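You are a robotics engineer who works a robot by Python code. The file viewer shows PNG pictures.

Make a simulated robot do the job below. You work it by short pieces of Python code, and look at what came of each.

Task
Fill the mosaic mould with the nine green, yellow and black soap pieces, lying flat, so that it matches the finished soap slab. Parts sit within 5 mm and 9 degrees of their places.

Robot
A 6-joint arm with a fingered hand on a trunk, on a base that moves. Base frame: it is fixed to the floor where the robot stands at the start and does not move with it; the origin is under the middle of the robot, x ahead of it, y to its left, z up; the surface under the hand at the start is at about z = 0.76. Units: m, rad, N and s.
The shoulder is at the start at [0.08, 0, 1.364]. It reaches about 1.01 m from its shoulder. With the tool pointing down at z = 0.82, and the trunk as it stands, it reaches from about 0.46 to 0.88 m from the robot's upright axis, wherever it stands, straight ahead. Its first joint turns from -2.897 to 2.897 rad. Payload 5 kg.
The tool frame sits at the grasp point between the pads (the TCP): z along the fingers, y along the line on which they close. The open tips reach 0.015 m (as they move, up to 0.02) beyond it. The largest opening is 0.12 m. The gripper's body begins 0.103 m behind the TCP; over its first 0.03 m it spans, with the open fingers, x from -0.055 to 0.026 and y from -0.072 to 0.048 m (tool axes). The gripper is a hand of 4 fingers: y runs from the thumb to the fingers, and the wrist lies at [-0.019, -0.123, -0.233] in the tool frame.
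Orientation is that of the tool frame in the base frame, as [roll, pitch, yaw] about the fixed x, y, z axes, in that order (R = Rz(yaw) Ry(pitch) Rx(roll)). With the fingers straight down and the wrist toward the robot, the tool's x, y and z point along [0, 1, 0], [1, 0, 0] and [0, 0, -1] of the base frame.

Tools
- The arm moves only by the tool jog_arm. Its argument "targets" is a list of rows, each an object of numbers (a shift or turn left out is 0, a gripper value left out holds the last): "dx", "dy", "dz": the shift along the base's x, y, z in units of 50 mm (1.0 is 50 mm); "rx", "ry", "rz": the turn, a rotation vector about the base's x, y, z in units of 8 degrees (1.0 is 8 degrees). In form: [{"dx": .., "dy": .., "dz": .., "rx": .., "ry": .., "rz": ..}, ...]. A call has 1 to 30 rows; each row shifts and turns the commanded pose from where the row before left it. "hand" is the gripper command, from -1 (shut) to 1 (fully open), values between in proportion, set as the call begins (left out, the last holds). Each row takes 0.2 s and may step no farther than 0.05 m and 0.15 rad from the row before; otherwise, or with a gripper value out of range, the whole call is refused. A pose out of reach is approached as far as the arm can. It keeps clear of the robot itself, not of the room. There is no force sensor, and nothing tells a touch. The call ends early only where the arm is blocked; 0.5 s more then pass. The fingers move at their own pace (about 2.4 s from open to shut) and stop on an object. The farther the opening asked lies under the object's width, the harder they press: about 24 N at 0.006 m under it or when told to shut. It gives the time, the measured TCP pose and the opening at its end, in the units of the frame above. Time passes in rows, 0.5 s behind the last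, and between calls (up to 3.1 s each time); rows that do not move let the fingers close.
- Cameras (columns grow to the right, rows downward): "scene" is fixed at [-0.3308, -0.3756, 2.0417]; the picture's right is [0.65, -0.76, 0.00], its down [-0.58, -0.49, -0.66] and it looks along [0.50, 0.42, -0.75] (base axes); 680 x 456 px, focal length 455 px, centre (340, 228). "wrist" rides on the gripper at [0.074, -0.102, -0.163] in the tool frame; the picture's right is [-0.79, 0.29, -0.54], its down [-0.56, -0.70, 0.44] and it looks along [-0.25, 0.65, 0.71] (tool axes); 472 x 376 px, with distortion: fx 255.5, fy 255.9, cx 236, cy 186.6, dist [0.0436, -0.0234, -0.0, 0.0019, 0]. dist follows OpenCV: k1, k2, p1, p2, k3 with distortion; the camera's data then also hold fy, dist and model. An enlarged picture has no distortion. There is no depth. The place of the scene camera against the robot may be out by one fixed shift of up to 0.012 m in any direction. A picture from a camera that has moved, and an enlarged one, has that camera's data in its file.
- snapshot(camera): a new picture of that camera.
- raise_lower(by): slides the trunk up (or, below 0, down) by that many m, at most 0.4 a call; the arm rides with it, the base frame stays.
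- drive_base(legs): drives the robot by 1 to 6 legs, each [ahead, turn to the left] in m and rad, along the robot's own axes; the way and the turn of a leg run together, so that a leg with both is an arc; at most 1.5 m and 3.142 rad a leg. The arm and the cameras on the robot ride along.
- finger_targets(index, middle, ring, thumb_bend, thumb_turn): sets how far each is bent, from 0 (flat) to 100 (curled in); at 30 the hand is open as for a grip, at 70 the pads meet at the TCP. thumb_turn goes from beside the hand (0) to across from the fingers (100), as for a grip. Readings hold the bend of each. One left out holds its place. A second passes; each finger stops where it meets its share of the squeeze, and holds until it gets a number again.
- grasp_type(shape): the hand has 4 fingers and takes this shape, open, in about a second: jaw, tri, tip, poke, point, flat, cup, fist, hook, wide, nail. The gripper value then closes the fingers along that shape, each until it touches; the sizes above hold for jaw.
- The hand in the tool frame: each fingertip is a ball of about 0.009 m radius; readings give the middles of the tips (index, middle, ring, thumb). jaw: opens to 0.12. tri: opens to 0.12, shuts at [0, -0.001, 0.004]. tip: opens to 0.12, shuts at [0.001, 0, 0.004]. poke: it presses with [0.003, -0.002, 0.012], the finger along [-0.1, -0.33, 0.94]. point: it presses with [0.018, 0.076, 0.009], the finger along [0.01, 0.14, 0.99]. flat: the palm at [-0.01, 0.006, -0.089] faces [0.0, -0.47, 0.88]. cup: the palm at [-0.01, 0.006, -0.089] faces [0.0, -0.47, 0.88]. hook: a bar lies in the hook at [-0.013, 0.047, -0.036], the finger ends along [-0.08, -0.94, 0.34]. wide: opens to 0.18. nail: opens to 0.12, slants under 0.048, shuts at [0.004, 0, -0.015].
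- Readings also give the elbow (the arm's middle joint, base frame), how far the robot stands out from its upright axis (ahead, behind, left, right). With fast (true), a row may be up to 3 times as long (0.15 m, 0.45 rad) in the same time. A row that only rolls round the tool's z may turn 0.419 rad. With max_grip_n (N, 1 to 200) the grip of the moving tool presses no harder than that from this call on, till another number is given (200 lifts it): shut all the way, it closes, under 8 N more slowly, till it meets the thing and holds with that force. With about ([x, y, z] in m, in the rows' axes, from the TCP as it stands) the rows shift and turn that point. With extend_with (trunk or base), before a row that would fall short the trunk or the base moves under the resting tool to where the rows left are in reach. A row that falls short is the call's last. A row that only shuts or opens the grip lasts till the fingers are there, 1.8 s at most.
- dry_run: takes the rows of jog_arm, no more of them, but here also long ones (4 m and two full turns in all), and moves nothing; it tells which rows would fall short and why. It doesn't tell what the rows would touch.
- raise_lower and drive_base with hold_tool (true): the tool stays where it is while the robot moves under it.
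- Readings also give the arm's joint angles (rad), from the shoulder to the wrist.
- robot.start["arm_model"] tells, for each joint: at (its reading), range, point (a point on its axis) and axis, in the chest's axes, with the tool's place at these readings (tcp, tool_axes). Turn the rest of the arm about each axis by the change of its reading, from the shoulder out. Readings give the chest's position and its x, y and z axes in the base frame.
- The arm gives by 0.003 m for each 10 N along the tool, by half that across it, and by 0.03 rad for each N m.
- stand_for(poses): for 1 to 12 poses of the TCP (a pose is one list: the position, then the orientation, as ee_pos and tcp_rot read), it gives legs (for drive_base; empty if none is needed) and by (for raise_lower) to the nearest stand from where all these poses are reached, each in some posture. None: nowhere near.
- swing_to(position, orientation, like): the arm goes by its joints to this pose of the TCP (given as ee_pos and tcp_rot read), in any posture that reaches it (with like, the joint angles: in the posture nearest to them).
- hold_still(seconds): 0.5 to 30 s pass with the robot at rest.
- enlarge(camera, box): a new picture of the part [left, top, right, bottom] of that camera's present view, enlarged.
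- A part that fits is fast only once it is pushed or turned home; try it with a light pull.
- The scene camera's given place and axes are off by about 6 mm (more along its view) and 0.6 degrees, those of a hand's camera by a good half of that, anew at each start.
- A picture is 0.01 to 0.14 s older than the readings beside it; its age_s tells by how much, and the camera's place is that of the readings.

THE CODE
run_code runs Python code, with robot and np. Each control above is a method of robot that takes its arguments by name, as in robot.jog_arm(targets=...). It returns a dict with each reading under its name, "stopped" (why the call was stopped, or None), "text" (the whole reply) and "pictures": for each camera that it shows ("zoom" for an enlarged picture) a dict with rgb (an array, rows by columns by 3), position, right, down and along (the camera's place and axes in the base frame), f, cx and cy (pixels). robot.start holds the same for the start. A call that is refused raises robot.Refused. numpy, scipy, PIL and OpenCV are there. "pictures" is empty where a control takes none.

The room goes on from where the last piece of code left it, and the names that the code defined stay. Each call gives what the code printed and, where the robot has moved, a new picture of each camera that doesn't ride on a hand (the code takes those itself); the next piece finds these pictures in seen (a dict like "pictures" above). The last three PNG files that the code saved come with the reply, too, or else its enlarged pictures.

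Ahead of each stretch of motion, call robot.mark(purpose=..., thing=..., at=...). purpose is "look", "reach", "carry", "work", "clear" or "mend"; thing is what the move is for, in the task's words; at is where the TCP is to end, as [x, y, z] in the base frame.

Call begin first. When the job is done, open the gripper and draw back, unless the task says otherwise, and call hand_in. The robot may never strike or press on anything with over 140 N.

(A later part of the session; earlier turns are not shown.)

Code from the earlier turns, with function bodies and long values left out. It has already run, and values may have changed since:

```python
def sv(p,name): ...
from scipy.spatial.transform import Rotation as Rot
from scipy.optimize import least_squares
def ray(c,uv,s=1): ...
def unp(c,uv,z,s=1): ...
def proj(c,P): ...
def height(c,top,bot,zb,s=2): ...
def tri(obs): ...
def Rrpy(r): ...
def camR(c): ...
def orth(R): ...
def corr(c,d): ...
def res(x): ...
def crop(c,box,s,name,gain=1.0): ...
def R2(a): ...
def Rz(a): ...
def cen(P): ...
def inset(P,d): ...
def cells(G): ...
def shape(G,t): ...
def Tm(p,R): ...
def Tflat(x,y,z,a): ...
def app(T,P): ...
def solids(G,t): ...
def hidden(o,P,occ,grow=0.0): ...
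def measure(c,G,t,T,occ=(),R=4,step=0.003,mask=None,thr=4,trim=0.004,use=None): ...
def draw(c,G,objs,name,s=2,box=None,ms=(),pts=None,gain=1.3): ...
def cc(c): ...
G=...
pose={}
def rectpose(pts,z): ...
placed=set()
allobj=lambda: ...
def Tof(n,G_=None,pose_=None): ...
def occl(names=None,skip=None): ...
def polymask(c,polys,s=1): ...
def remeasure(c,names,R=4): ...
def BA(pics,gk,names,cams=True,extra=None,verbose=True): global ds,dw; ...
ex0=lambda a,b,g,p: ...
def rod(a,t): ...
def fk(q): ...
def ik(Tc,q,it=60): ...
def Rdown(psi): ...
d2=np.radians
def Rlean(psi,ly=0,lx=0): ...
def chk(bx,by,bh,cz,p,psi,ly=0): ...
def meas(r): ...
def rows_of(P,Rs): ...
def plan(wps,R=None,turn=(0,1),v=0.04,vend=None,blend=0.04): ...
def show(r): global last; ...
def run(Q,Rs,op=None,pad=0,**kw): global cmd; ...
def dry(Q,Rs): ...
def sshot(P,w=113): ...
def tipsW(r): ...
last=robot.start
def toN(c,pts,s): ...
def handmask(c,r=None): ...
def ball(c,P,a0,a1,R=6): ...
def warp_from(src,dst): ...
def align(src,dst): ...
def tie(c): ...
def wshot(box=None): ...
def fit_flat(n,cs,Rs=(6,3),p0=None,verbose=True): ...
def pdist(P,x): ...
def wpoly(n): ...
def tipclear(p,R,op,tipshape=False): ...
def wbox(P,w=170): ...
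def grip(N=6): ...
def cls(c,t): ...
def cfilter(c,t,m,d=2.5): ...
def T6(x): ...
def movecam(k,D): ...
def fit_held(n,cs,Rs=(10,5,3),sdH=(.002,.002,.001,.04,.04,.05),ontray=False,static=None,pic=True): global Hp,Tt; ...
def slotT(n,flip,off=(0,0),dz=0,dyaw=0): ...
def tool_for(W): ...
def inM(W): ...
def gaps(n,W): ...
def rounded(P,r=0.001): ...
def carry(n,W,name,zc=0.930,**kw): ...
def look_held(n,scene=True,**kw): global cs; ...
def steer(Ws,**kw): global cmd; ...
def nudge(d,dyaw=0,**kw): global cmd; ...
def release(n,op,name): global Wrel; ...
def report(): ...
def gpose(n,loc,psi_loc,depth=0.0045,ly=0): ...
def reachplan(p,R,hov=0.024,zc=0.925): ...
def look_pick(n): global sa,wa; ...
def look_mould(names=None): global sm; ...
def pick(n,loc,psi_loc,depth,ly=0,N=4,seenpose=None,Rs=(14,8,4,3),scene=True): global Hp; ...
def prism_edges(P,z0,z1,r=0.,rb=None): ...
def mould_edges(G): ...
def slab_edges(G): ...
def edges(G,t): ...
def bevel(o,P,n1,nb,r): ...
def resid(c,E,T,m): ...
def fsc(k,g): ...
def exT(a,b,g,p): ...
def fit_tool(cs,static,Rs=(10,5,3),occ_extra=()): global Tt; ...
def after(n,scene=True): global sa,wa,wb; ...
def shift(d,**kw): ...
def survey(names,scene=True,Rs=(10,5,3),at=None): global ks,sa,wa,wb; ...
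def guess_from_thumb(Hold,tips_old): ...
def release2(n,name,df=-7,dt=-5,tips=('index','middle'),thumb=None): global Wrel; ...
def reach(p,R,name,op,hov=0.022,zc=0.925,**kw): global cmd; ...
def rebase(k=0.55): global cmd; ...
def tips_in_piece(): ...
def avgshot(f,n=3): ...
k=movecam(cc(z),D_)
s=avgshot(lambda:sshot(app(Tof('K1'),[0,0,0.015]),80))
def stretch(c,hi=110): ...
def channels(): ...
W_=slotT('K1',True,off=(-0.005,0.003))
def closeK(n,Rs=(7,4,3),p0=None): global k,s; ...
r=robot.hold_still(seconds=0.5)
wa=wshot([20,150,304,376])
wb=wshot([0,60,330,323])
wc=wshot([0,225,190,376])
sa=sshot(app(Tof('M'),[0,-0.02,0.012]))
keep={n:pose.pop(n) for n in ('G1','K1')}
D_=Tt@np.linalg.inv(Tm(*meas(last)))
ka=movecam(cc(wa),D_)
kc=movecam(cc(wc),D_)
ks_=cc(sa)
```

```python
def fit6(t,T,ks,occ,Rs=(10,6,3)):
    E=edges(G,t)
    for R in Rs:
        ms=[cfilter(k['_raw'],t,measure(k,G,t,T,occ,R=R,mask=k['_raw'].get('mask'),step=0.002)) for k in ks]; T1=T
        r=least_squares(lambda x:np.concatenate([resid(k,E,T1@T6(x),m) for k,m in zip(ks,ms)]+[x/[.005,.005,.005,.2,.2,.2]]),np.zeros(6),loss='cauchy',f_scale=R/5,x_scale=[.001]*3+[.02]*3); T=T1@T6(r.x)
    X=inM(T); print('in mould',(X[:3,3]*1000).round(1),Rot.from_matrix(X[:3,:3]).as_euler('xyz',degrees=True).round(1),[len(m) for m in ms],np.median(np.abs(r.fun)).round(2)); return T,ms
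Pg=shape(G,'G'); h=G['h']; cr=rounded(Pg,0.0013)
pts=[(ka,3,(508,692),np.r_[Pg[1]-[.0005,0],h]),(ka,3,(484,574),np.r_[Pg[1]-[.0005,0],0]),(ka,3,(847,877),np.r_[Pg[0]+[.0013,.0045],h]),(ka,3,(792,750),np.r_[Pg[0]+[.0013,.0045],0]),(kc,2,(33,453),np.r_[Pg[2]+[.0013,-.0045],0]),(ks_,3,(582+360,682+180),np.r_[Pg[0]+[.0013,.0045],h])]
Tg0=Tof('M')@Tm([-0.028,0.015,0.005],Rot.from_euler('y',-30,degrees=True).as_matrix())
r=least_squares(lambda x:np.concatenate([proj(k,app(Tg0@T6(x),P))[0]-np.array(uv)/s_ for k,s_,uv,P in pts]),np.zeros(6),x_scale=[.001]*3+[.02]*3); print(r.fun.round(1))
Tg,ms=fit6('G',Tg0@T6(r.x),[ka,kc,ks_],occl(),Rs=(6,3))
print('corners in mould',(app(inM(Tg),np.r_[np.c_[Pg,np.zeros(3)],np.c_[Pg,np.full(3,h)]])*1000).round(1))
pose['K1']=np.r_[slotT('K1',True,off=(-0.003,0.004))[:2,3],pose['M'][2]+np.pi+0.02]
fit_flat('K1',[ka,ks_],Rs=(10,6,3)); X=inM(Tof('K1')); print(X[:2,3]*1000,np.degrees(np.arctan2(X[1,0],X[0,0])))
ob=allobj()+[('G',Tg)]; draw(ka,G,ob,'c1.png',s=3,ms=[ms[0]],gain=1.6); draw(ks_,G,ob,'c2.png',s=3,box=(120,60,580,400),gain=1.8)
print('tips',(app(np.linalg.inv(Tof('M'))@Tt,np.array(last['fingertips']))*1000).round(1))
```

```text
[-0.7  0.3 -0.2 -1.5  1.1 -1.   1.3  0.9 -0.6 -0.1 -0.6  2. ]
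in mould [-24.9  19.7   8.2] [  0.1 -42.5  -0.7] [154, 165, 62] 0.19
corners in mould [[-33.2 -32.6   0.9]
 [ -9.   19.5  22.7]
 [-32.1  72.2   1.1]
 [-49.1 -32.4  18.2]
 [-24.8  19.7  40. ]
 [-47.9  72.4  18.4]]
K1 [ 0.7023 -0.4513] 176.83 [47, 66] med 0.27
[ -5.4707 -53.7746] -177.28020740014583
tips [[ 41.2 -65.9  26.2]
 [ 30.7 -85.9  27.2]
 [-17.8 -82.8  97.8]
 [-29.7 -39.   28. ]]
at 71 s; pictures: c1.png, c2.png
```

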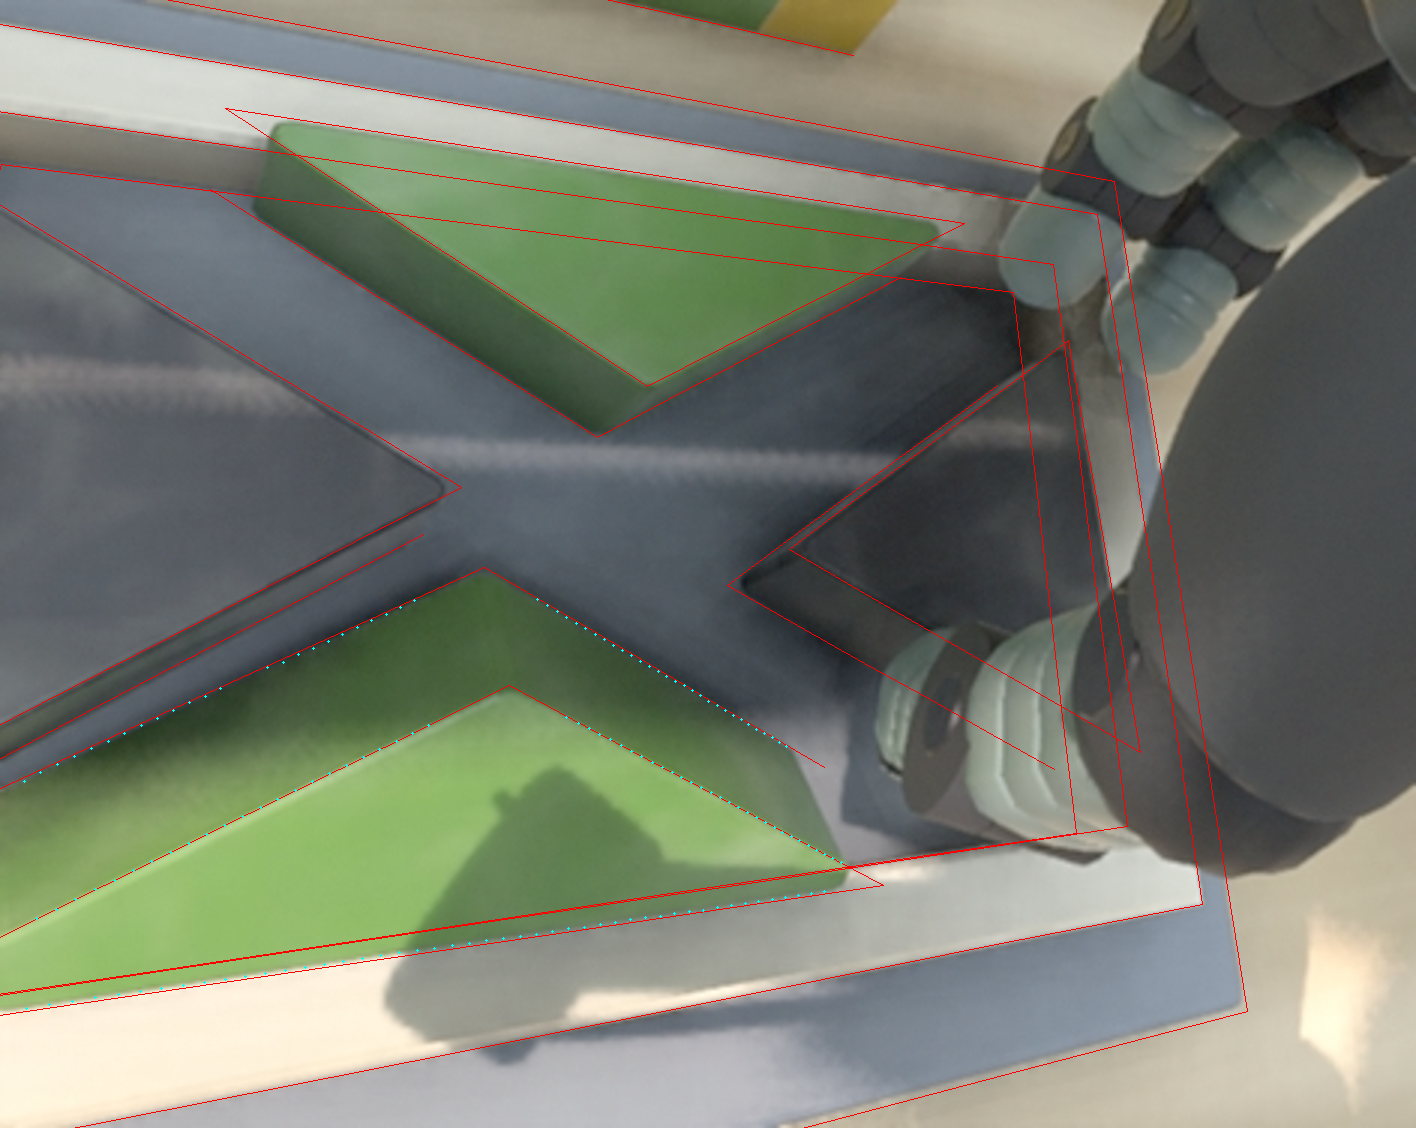

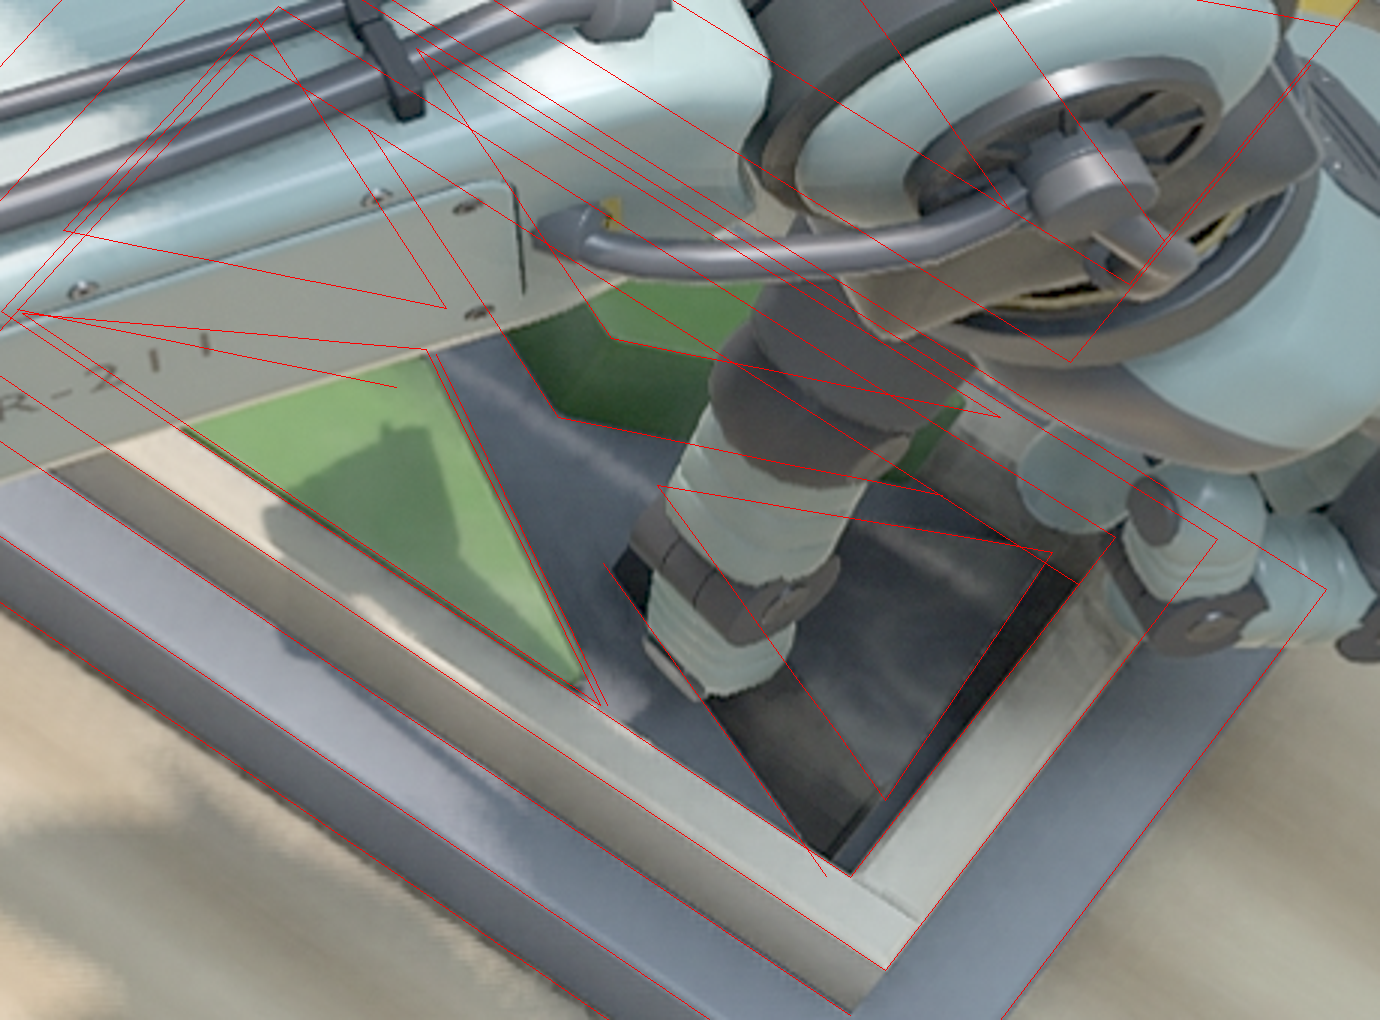

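```python
pose['G1']=keep['G1']; pose['G1_']=None; pose.pop('G1_'); g1keep=pose.pop('G1'); placed.discard('G1')
robot.mark(purpose='mend',thing='black soap piece',at=[0.716,-0.46,0.899])
shift([(1.1,-0.7,0.3),(2.2,-1.4,0.5)],pad=2)
def lookK():
    global ka,ks_,wa,sa
    wa=wshot([90,170,290,329]); wb=wshot([0,60,330,323]); sa=sshot(app(Tof('M'),[0,-0.04,0.012]),90)
    fit_tool([wa,wb],['M','S','G2','K2'],occ_extra=[(Tg,solids(G,'G')[0],0.002)]); ka=movecam(cc(wa),Tt@np.linalg.inv(Tm(*meas(last)))); ks_=cc(sa)
    fit_flat('K1',[ka,ks_],Rs=(10,6,3)); X=inM(Tof('K1')); print('K1 off',(X[:2,3]*1000+[0,57.3]).round(1),(np.degrees(np.arctan2(-X[1,0],-X[0,0]))).round(1))
    for kk,nm in ((ka,'c1.png'),(ks_,'c2.png')):
        q=dict(kk); q['rgb']=stretch(kk['_raw'],130)['rgb']; draw(q,G,[('K',Tof('K1'))],nm,s=2,gain=1.0)
    print('tips',(app(np.linalg.inv(Tof('M'))@Tt,np.array(last['fingertips']))*1000).round(1)[[0,1,3]].tolist())
pose['K1'][:2]+=R2(pose['M'][2])@[0.0035,-0.002]
lookK()
```

```text
t 71.7 stopped None pos [ 0.7135 -0.4588  0.8997] err mm [-2.5  0.   1.6] rot err [ 0.    -0.001  0.005] open 0.0543 bend [52.0, 52.0, 95.0, 51.0, 100.0] 
 tips [[11.4, 34.9, 5.5], [-11.2, 35.5, 5.0], [-33.5, -8.3, -65.2], [-0.1, -38.7, 4.0]] q [0.609, 0.487, 0.0, 1.525, 0.077, -1.37, -0.145] chest [0.1272, -0.0105, 1.3636]
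tool [ 0.7139 -0.459   0.8988] corr [ 0.   0.4  0.9  1.3 -1.7  0. ] 695 0.16
K1 [ 0.704  -0.4529] 176.83 [46, 64] med 0.21
K1 off [-3.7  2. ] 2.7
tips [[42.8, -67.5, 26.1], [32.3, -87.5, 27.1], [-27.1, -41.6, 27.8]]
at 72 s; pictures: scene, c1.png, c2.png
```

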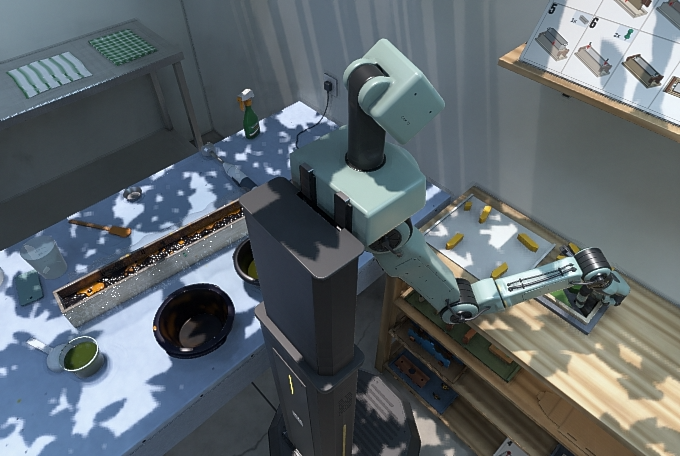

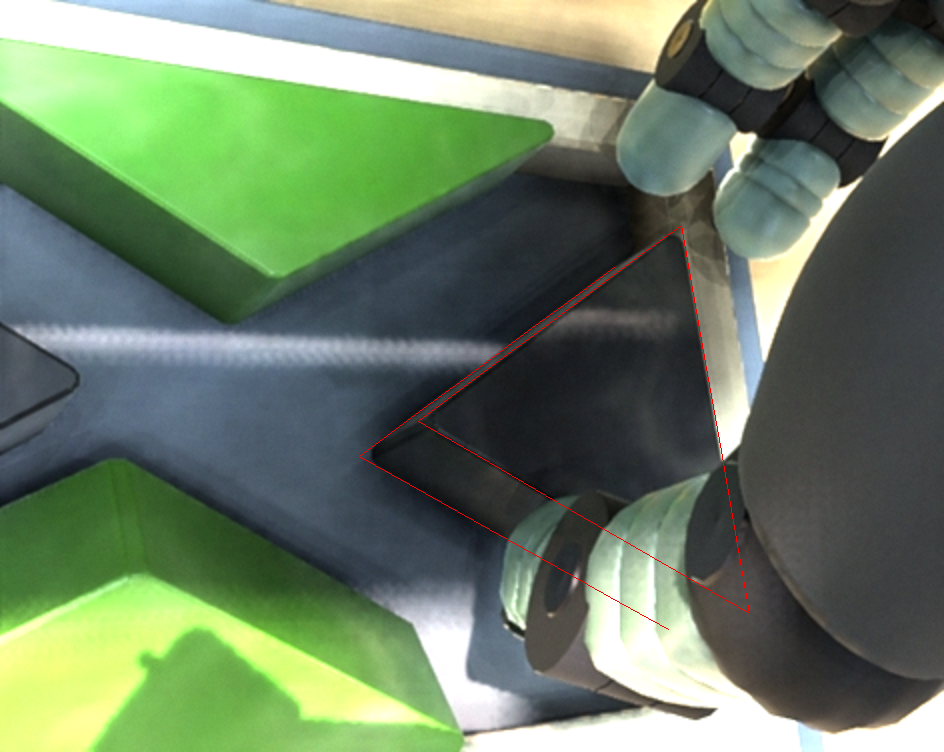

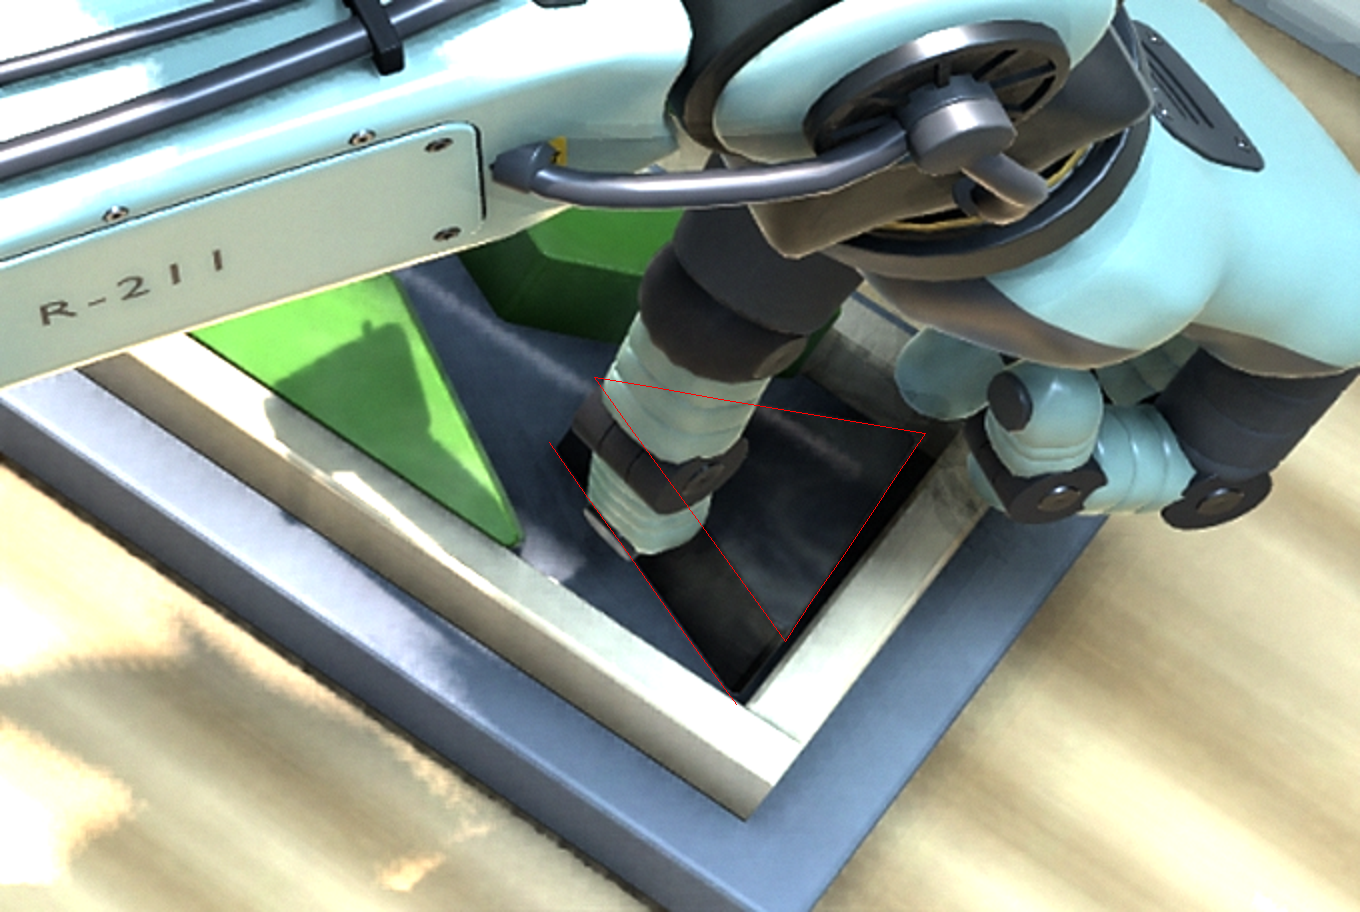

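```python
shift([(1.8,-1.2,0),(3.6,-2.5,0)],pad=2)
pose['K1'][:2]+=R2(pose['M'][2])@[0.0037,-0.0025]; pose['K1'][2]-=0.025
lookK()
```

```text
t 72.6 stopped None pos [ 0.7161 -0.4614  0.8995] err mm [-3.2  0.3  1.4] rot err [ 0.    -0.001  0.005] open 0.0543 bend [52.0, 52.0, 95.0, 51.0, 100.0] 
 tips [[11.4, 34.9, 5.5], [-11.2, 35.5, 5.0], [-33.5, -8.3, -65.2], [-0.1, -38.7, 4.0]] q [0.611, 0.497, 0.0, 1.511, 0.077, -1.367, -0.147] chest [0.1272, -0.0105, 1.3636]
tool [ 0.7165 -0.462   0.8994] corr [-0.3  0.6  0.1  0.7 -1.2  0.2] 690 0.16
K1 [ 0.7064 -0.455 ] 176.62 [48, 66] med 0.3
K1 off [-1.1  0.2] 2.5
tips [[45.7, -70.2, 26.8], [35.2, -90.2, 27.7], [-24.2, -44.2, 28.5]]
at 73 s; pictures: scene, c1.png, c2.png
```

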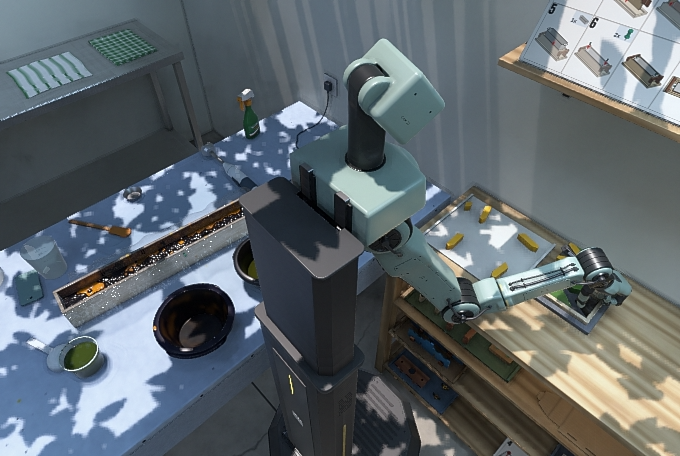

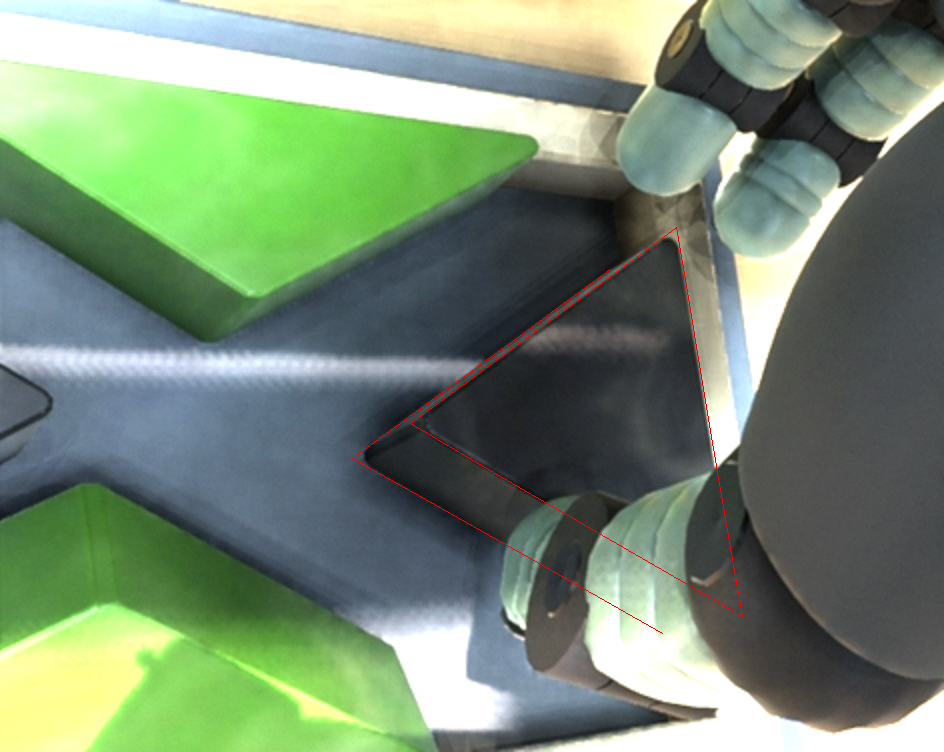

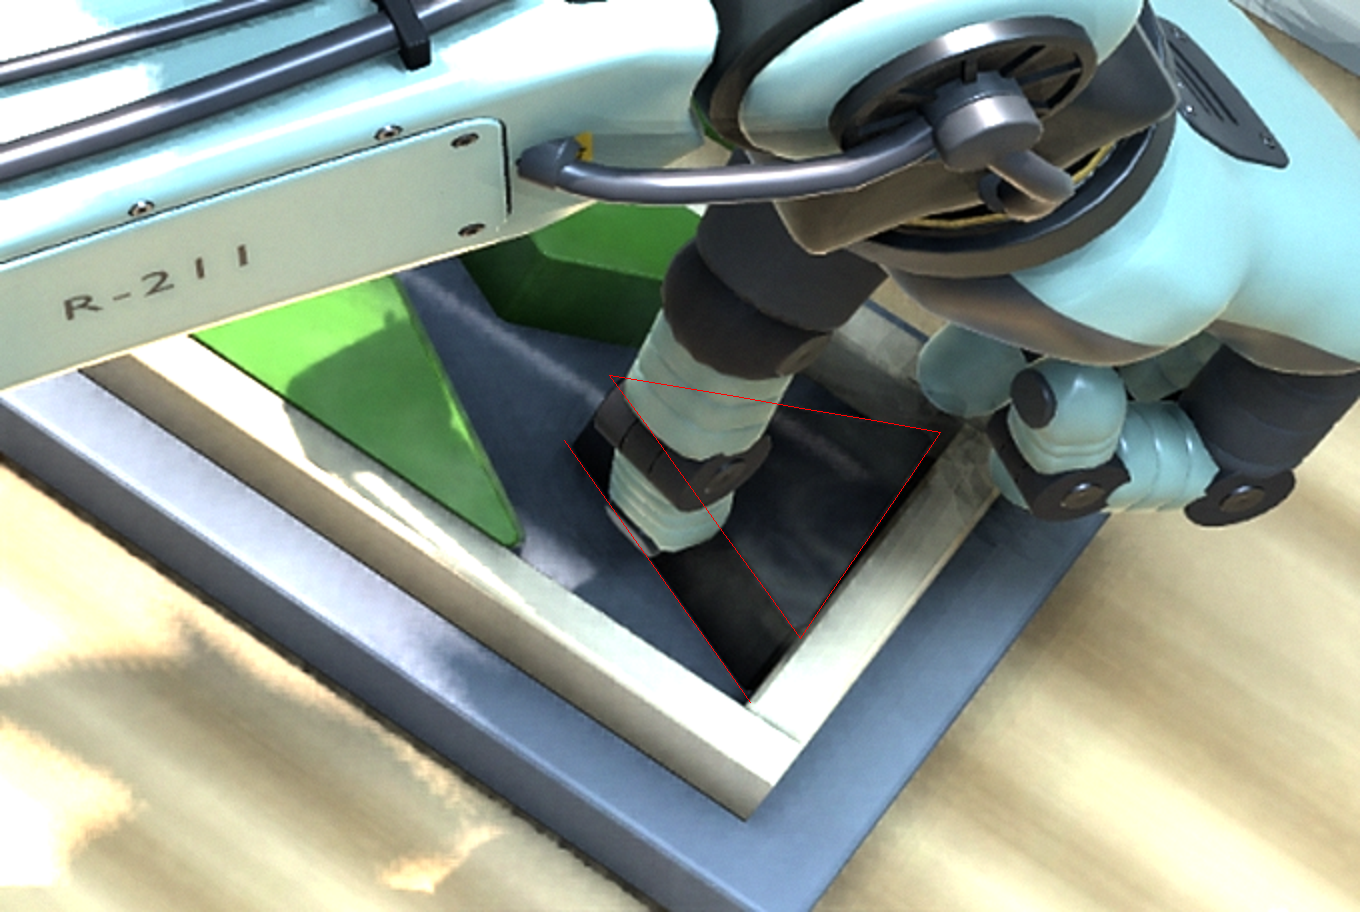

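```python
shift([(2.1,-1.5,0)],pad=2)
pose['K1']=np.r_[slotT('K1',True,off=(0.0006,-0.0006))[:2,3],pose['M'][2]+np.pi+0.01]
lookK()
```

```text
t 73.3 stopped None pos [ 0.7179 -0.4628  0.8998] err mm [-3.4  0.6  1.7] rot err [ 0.    -0.001  0.005] open 0.0549 bend [52.0, 52.0, 95.0, 51.0, 100.0] 
 tips [[11.4, 34.9, 5.5], [-11.2, 35.5, 5.0], [-33.5, -8.3, -65.2], [-0.4, -40.0, 4.5]] q [0.609, 0.504, 0.0, 1.499, 0.077, -1.361, -0.145] chest [0.1271, -0.0104, 1.3637]
tool [ 0.7191 -0.4635  0.8996] corr [ 0.1  1.4  0.2  0.6 -1.2  0.3] 689 0.17
K1 [ 0.7082 -0.4562] 174.13 [48, 66] med 0.26
K1 off [ 0.9 -0.8] 0.0
tips [[48.4, -71.5, 27.0], [37.9, -91.5, 27.9], [-22.7, -45.2, 28.1]]
at 73 s; pictures: scene, c1.png, c2.png
```

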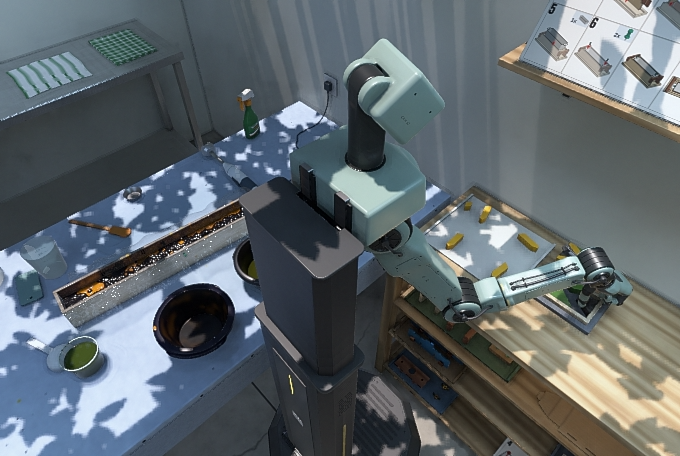

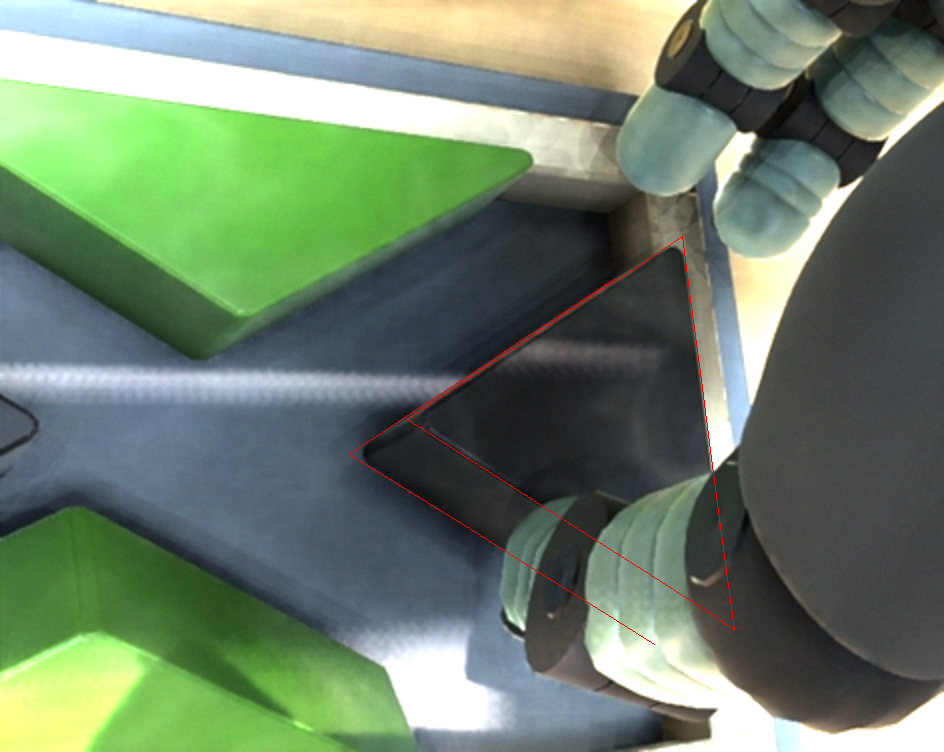

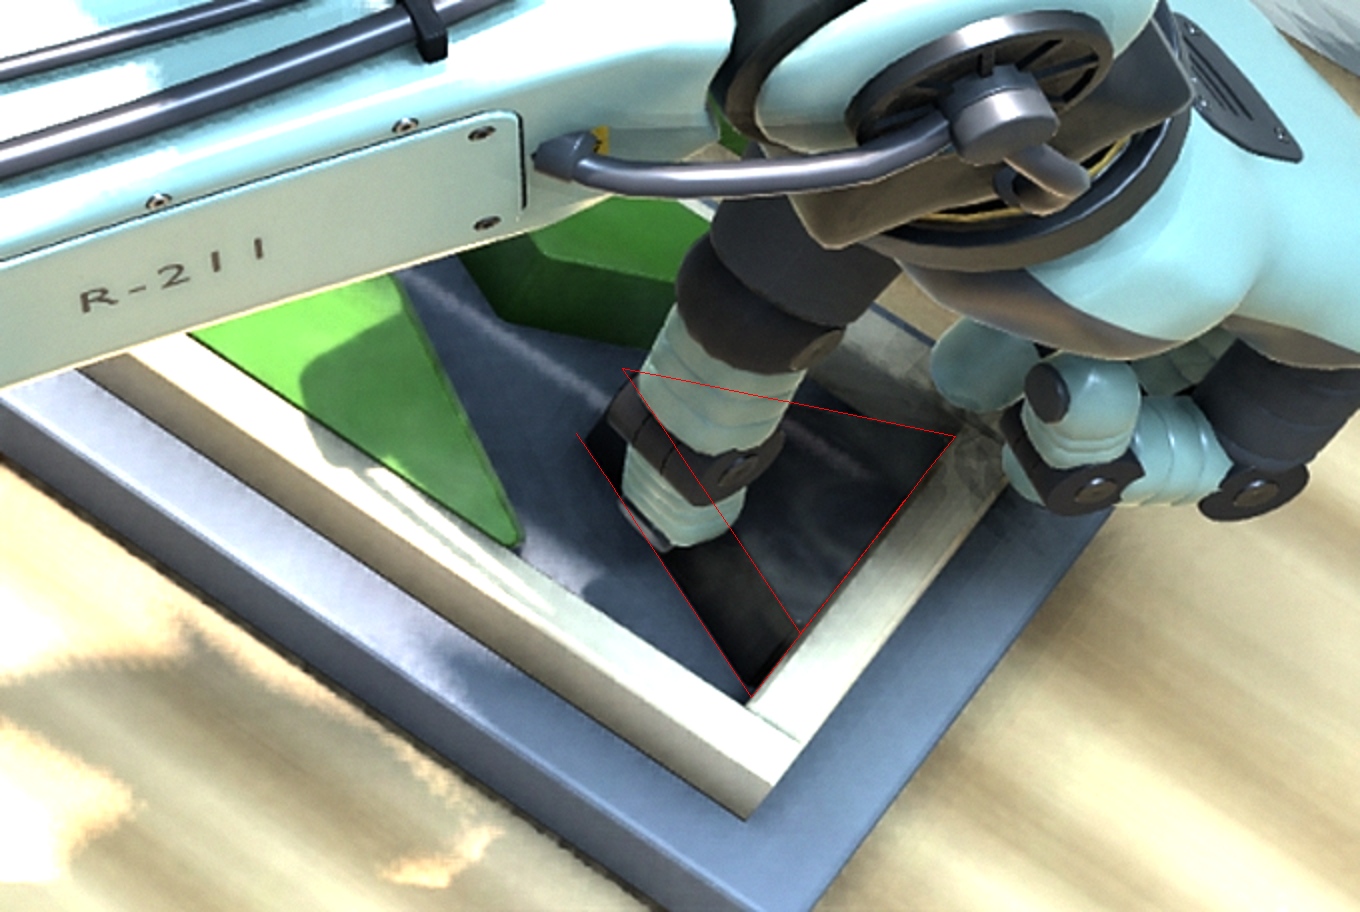

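```python
MW=lambda x,y,z:app(Tof('M'),np.array([x,y,z])/1000.)
TM=lambda P:(app(np.linalg.inv(Tof('M')),P)*1000).round(1)
RM=Rdown(pose['M'][2])
robot.mark(purpose='mend',thing='green soap piece',at=MW(-51,19.7,43).tolist())
cmd=(Tt[:3,3].copy(),Tt[:3,:3].copy()); a=TM(cmd[0]); print(a)
Q,Rs=plan([MW(a[0]-3,a[1]+2,a[2]+4),MW(a[0]-3,a[1]+2,66),MW(-48,19.7,68),MW(-50,19.7,44)],RM,turn=(0.22,0.85),blend=0.015,vend=0.006); run(Q,Rs,pad=1,max_grip_n=4)
def lookG(Rs=(10,6,3),flat=False):
    global ka,ks_,wa,sa,Tg
    wa=wshot(wbox(app(Tg,[0,0,0.015]),230)); wb=wshot([0,60,330,323]); sa=sshot(app(Tof('M'),[0,0,0.012]))
    fit_tool([wa,wb],['M','S','G2','K2','K1'],occ_extra=[(Tg,solids(G,'G')[0],0.004)]); ka=movecam(cc(wa),Tt@np.linalg.inv(Tm(*meas(last)))); ks_=cc(sa)
    Tg,ms=fit6('G',Tg,[ka,ks_],occl(),Rs=Rs); ob=allobj()+[('G',Tg)]
    draw(ka,G,ob,'c1.png',s=2,ms=[ms[0]],gain=1.5); draw(ks_,G,ob,'c2.png',s=3,box=(120,60,580,400),gain=1.5)
    tp=app(Tt,np.array(last['fingertips']))[[0,1,3]]; print('tips in mould',TM(tp).tolist(),'on piece',(app(np.linalg.inv(Tg),tp)*1000).round(1).tolist())
lookG()
```

```text
[ 12.4 -64.3  32.7]
t 75.3 stopped None pos [ 0.6642 -0.3732  0.9129] err mm [-1.4  0.4  1.9] rot err [ 0.006 -0.    -0.002] open 0.0522 bend [52.0, 52.0, 95.0, 52.0, 100.0] 
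 tips [[11.4, 34.9, 5.5], [-11.2, 35.5, 5.0], [-33.5, -8.3, -65.2], [-0.1, -36.5, 3.6]] q [0.668, 0.367, 0.0, 1.765, 0.41, -1.616, -0.588] chest [0.1272, -0.0105, 1.3637]
tool [ 0.6652 -0.3732  0.9124] corr [ 0.1  1.   0.5  0.7 -0.5 -1. ] 671 0.12
in mould [-26.2  21.    8.1] [  2.1 -42.   -1.2] [117, 47] 0.22
tips in mould [[-15.5, 31.4, 40.0], [-14.9, 8.8, 40.4], [-86.9, 20.0, 41.9]] on piece [[29.1, 11.3, 16.4], [30.2, -11.3, 16.8], [-22.5, 0.1, 65.8]]
at 75 s; pictures: scene, c1.png, c2.png
```

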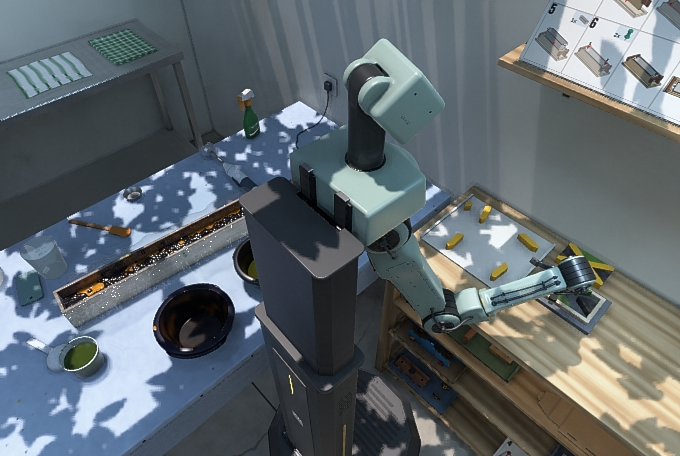

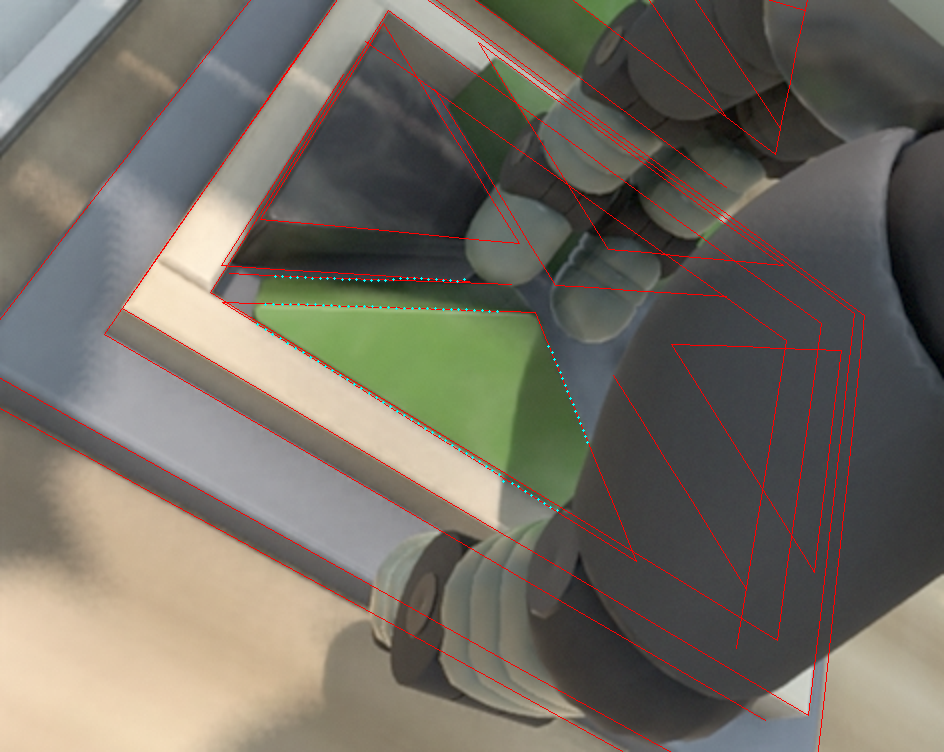

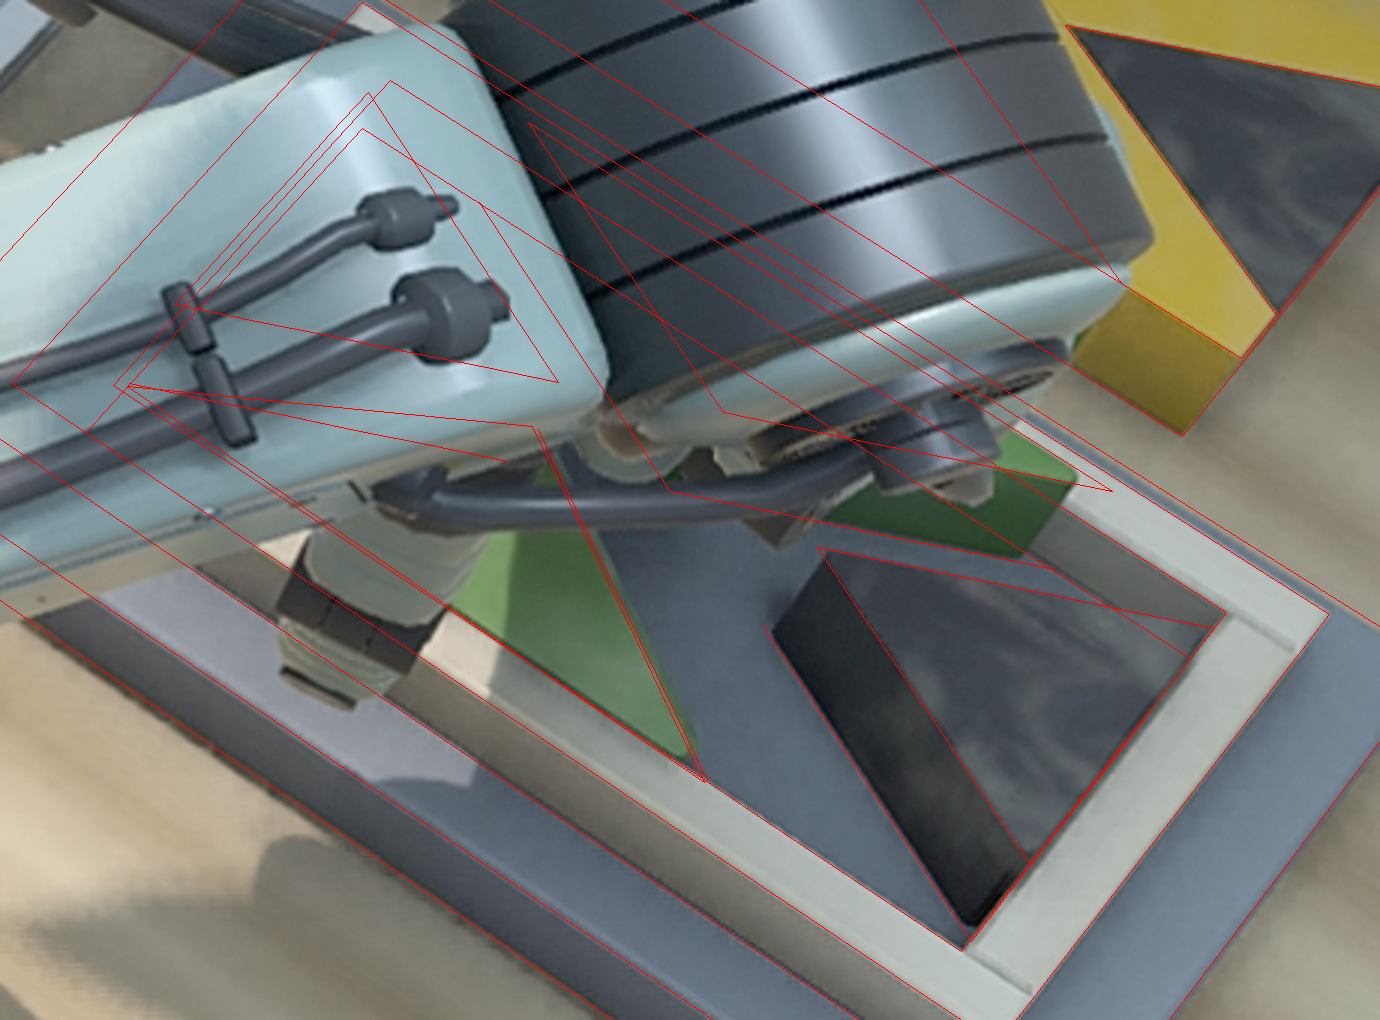

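```python
shift([(-1.5,0,-1.3),(-2.3,-1.5,-2.0),(-2.3,-5,-2),(-2.3,-9.5,-2),(-2.3,-14,-2),(-2.3,-18.5,-2),(-2.3,-21.5,-2)],pad=1)
Tg=Tm(Rz(pose['M'][2])@[0,-0.0195,0],np.eye(3))@Tg
lookG(Rs=(14,8,4,3))
```

```text
t 77.2 stopped None pos [ 0.6607 -0.3942  0.9107] err mm [-0.4  0.5  1.7] rot err [ 0.006 -0.002 -0.002] open 0.0522 bend [52.0, 52.0, 95.0, 52.0, 100.0] 
 tips [[13.0, 35.5, 4.9], [-11.2, 35.5, 5.0], [-33.5, -8.3, -65.2], [-0.1, -36.5, 3.6]] q [0.705, 0.393, 0.0, 1.716, 0.428, -1.606, -0.627] chest [0.1273, -0.0105, 1.3636]
tool [ 0.6607 -0.3945  0.9094] corr [-0.3  0.   1.3  1.3 -0.2 -1.5] 891 0.13
in mould [-30.2   2.1   4.4] [ -0.1 -30.4  -0.3] [118, 43] 0.19
tips in mould [[-17.2, 11.4, 37.6], [-17.2, -12.8, 37.4], [-89.2, -1.6, 38.9]] on piece [[28.1, 9.4, 22.1], [28.0, -14.8, 21.8], [-33.4, -4.1, 59.6]]
at 77 s; pictures: scene, c1.png, c2.png
```

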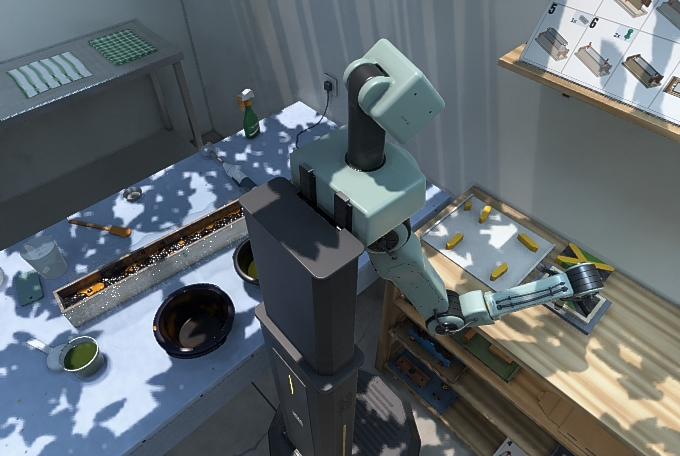

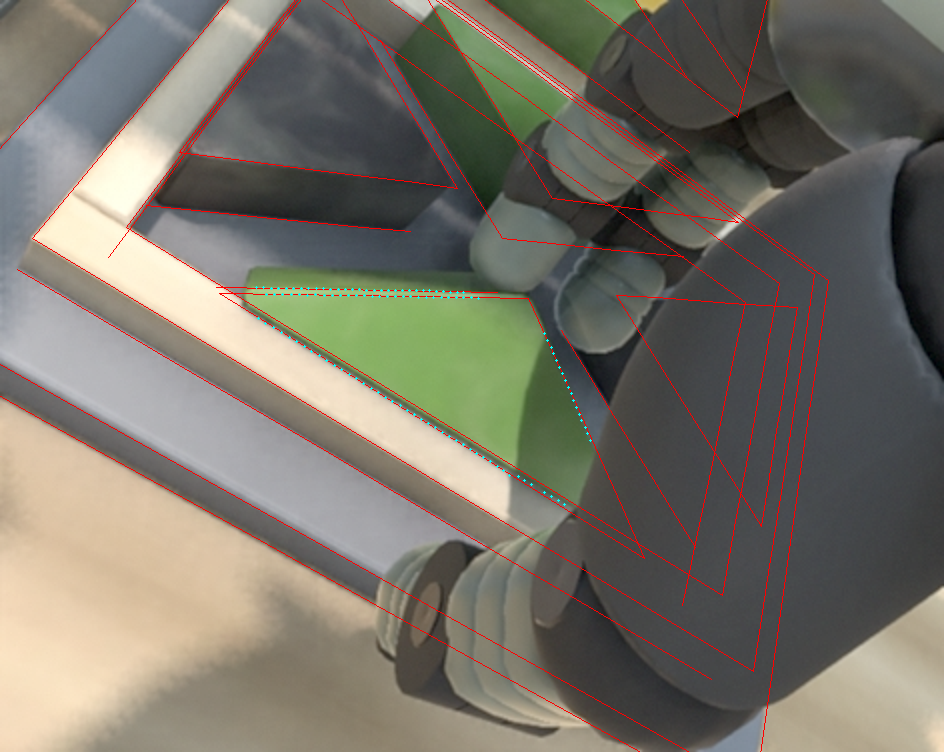

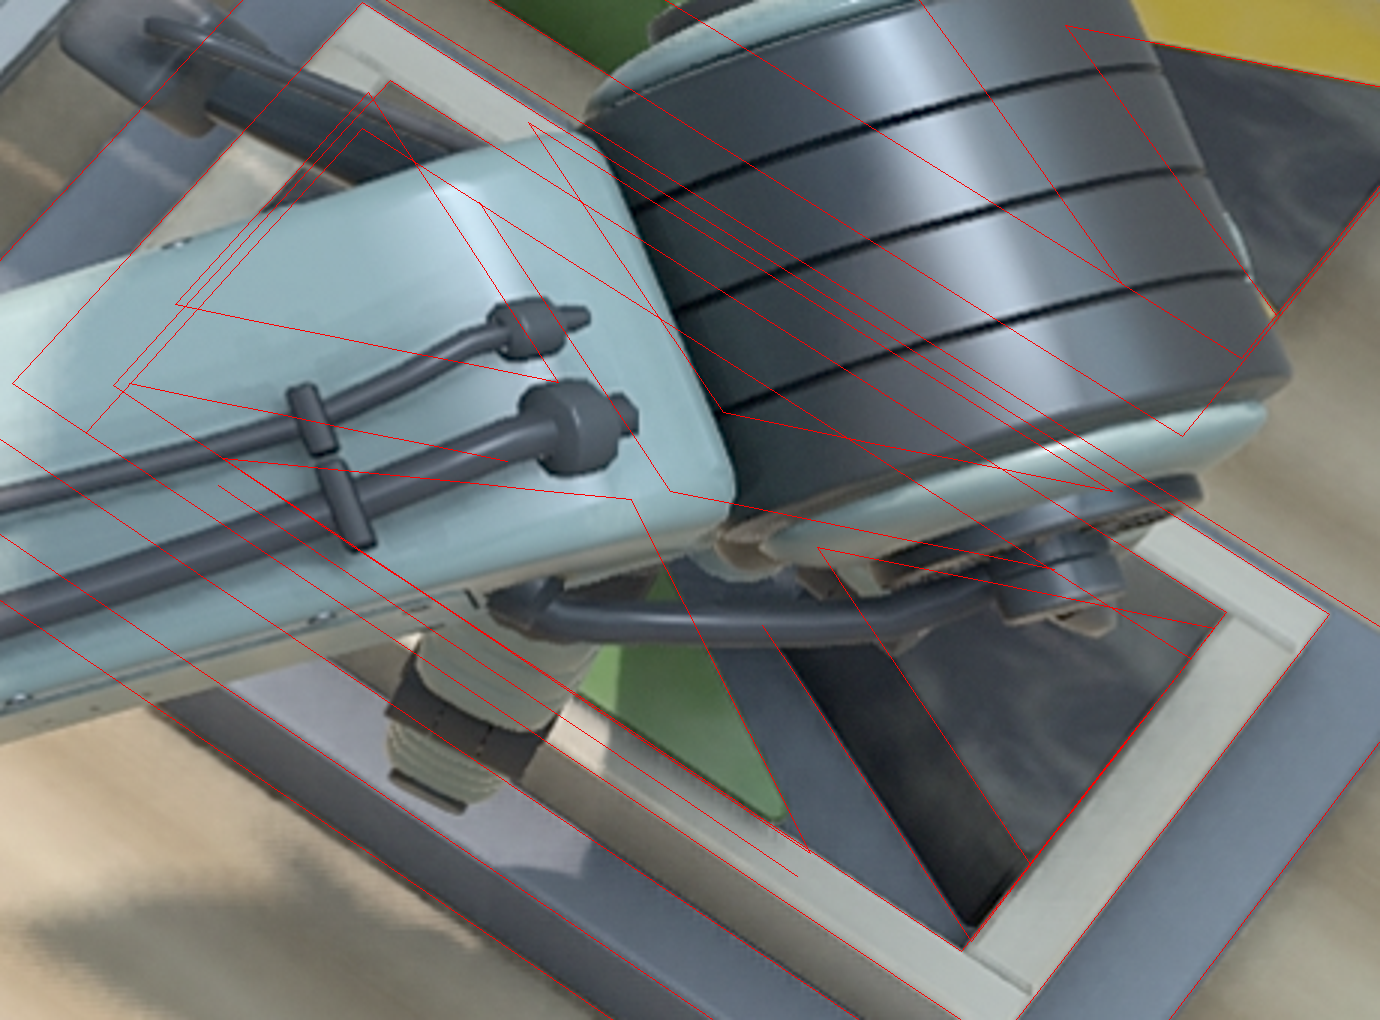

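```python
for th in (36,40,43):
    T_=Tof('M')@Tm([-0.0465+0.0141*np.tan(d2(th)),0.002,0],Rot.from_euler('y',-th,degrees=True).as_matrix())@Tflat(0.0106,0,0,0)
    T_,ms=fit6('G',T_,[ka,ks_],occl(),Rs=(5,3))
    if th==40: Tg=T_; m40=ms
draw(ka,G,[('G',Tg)],'c1.png',s=3,ms=[m40[0]],gain=1.5,box=(80,80,400,330))
tp=app(Tt,np.array(last['fingertips']))[[0,1,3]]; print((app(np.linalg.inv(Tg),tp)*1000).round(1).tolist())
```

```text
in mould [-29.9   4.2   9.3] [ -2.4 -36.9   0.6] [111, 38] 0.27
in mould [-29.7   4.    9.5] [ -3.2 -37.6   0.8] [116, 20] 0.32
in mould [-29.    4.4  10.6] [ -2.5 -41.2   0.4] [116, 38] 0.22
[[27.2, 6.4, 15.0], [26.7, -17.8, 13.6], [-29.3, -8.1, 59.2]]
at 77 s; pictures: c1.png
```

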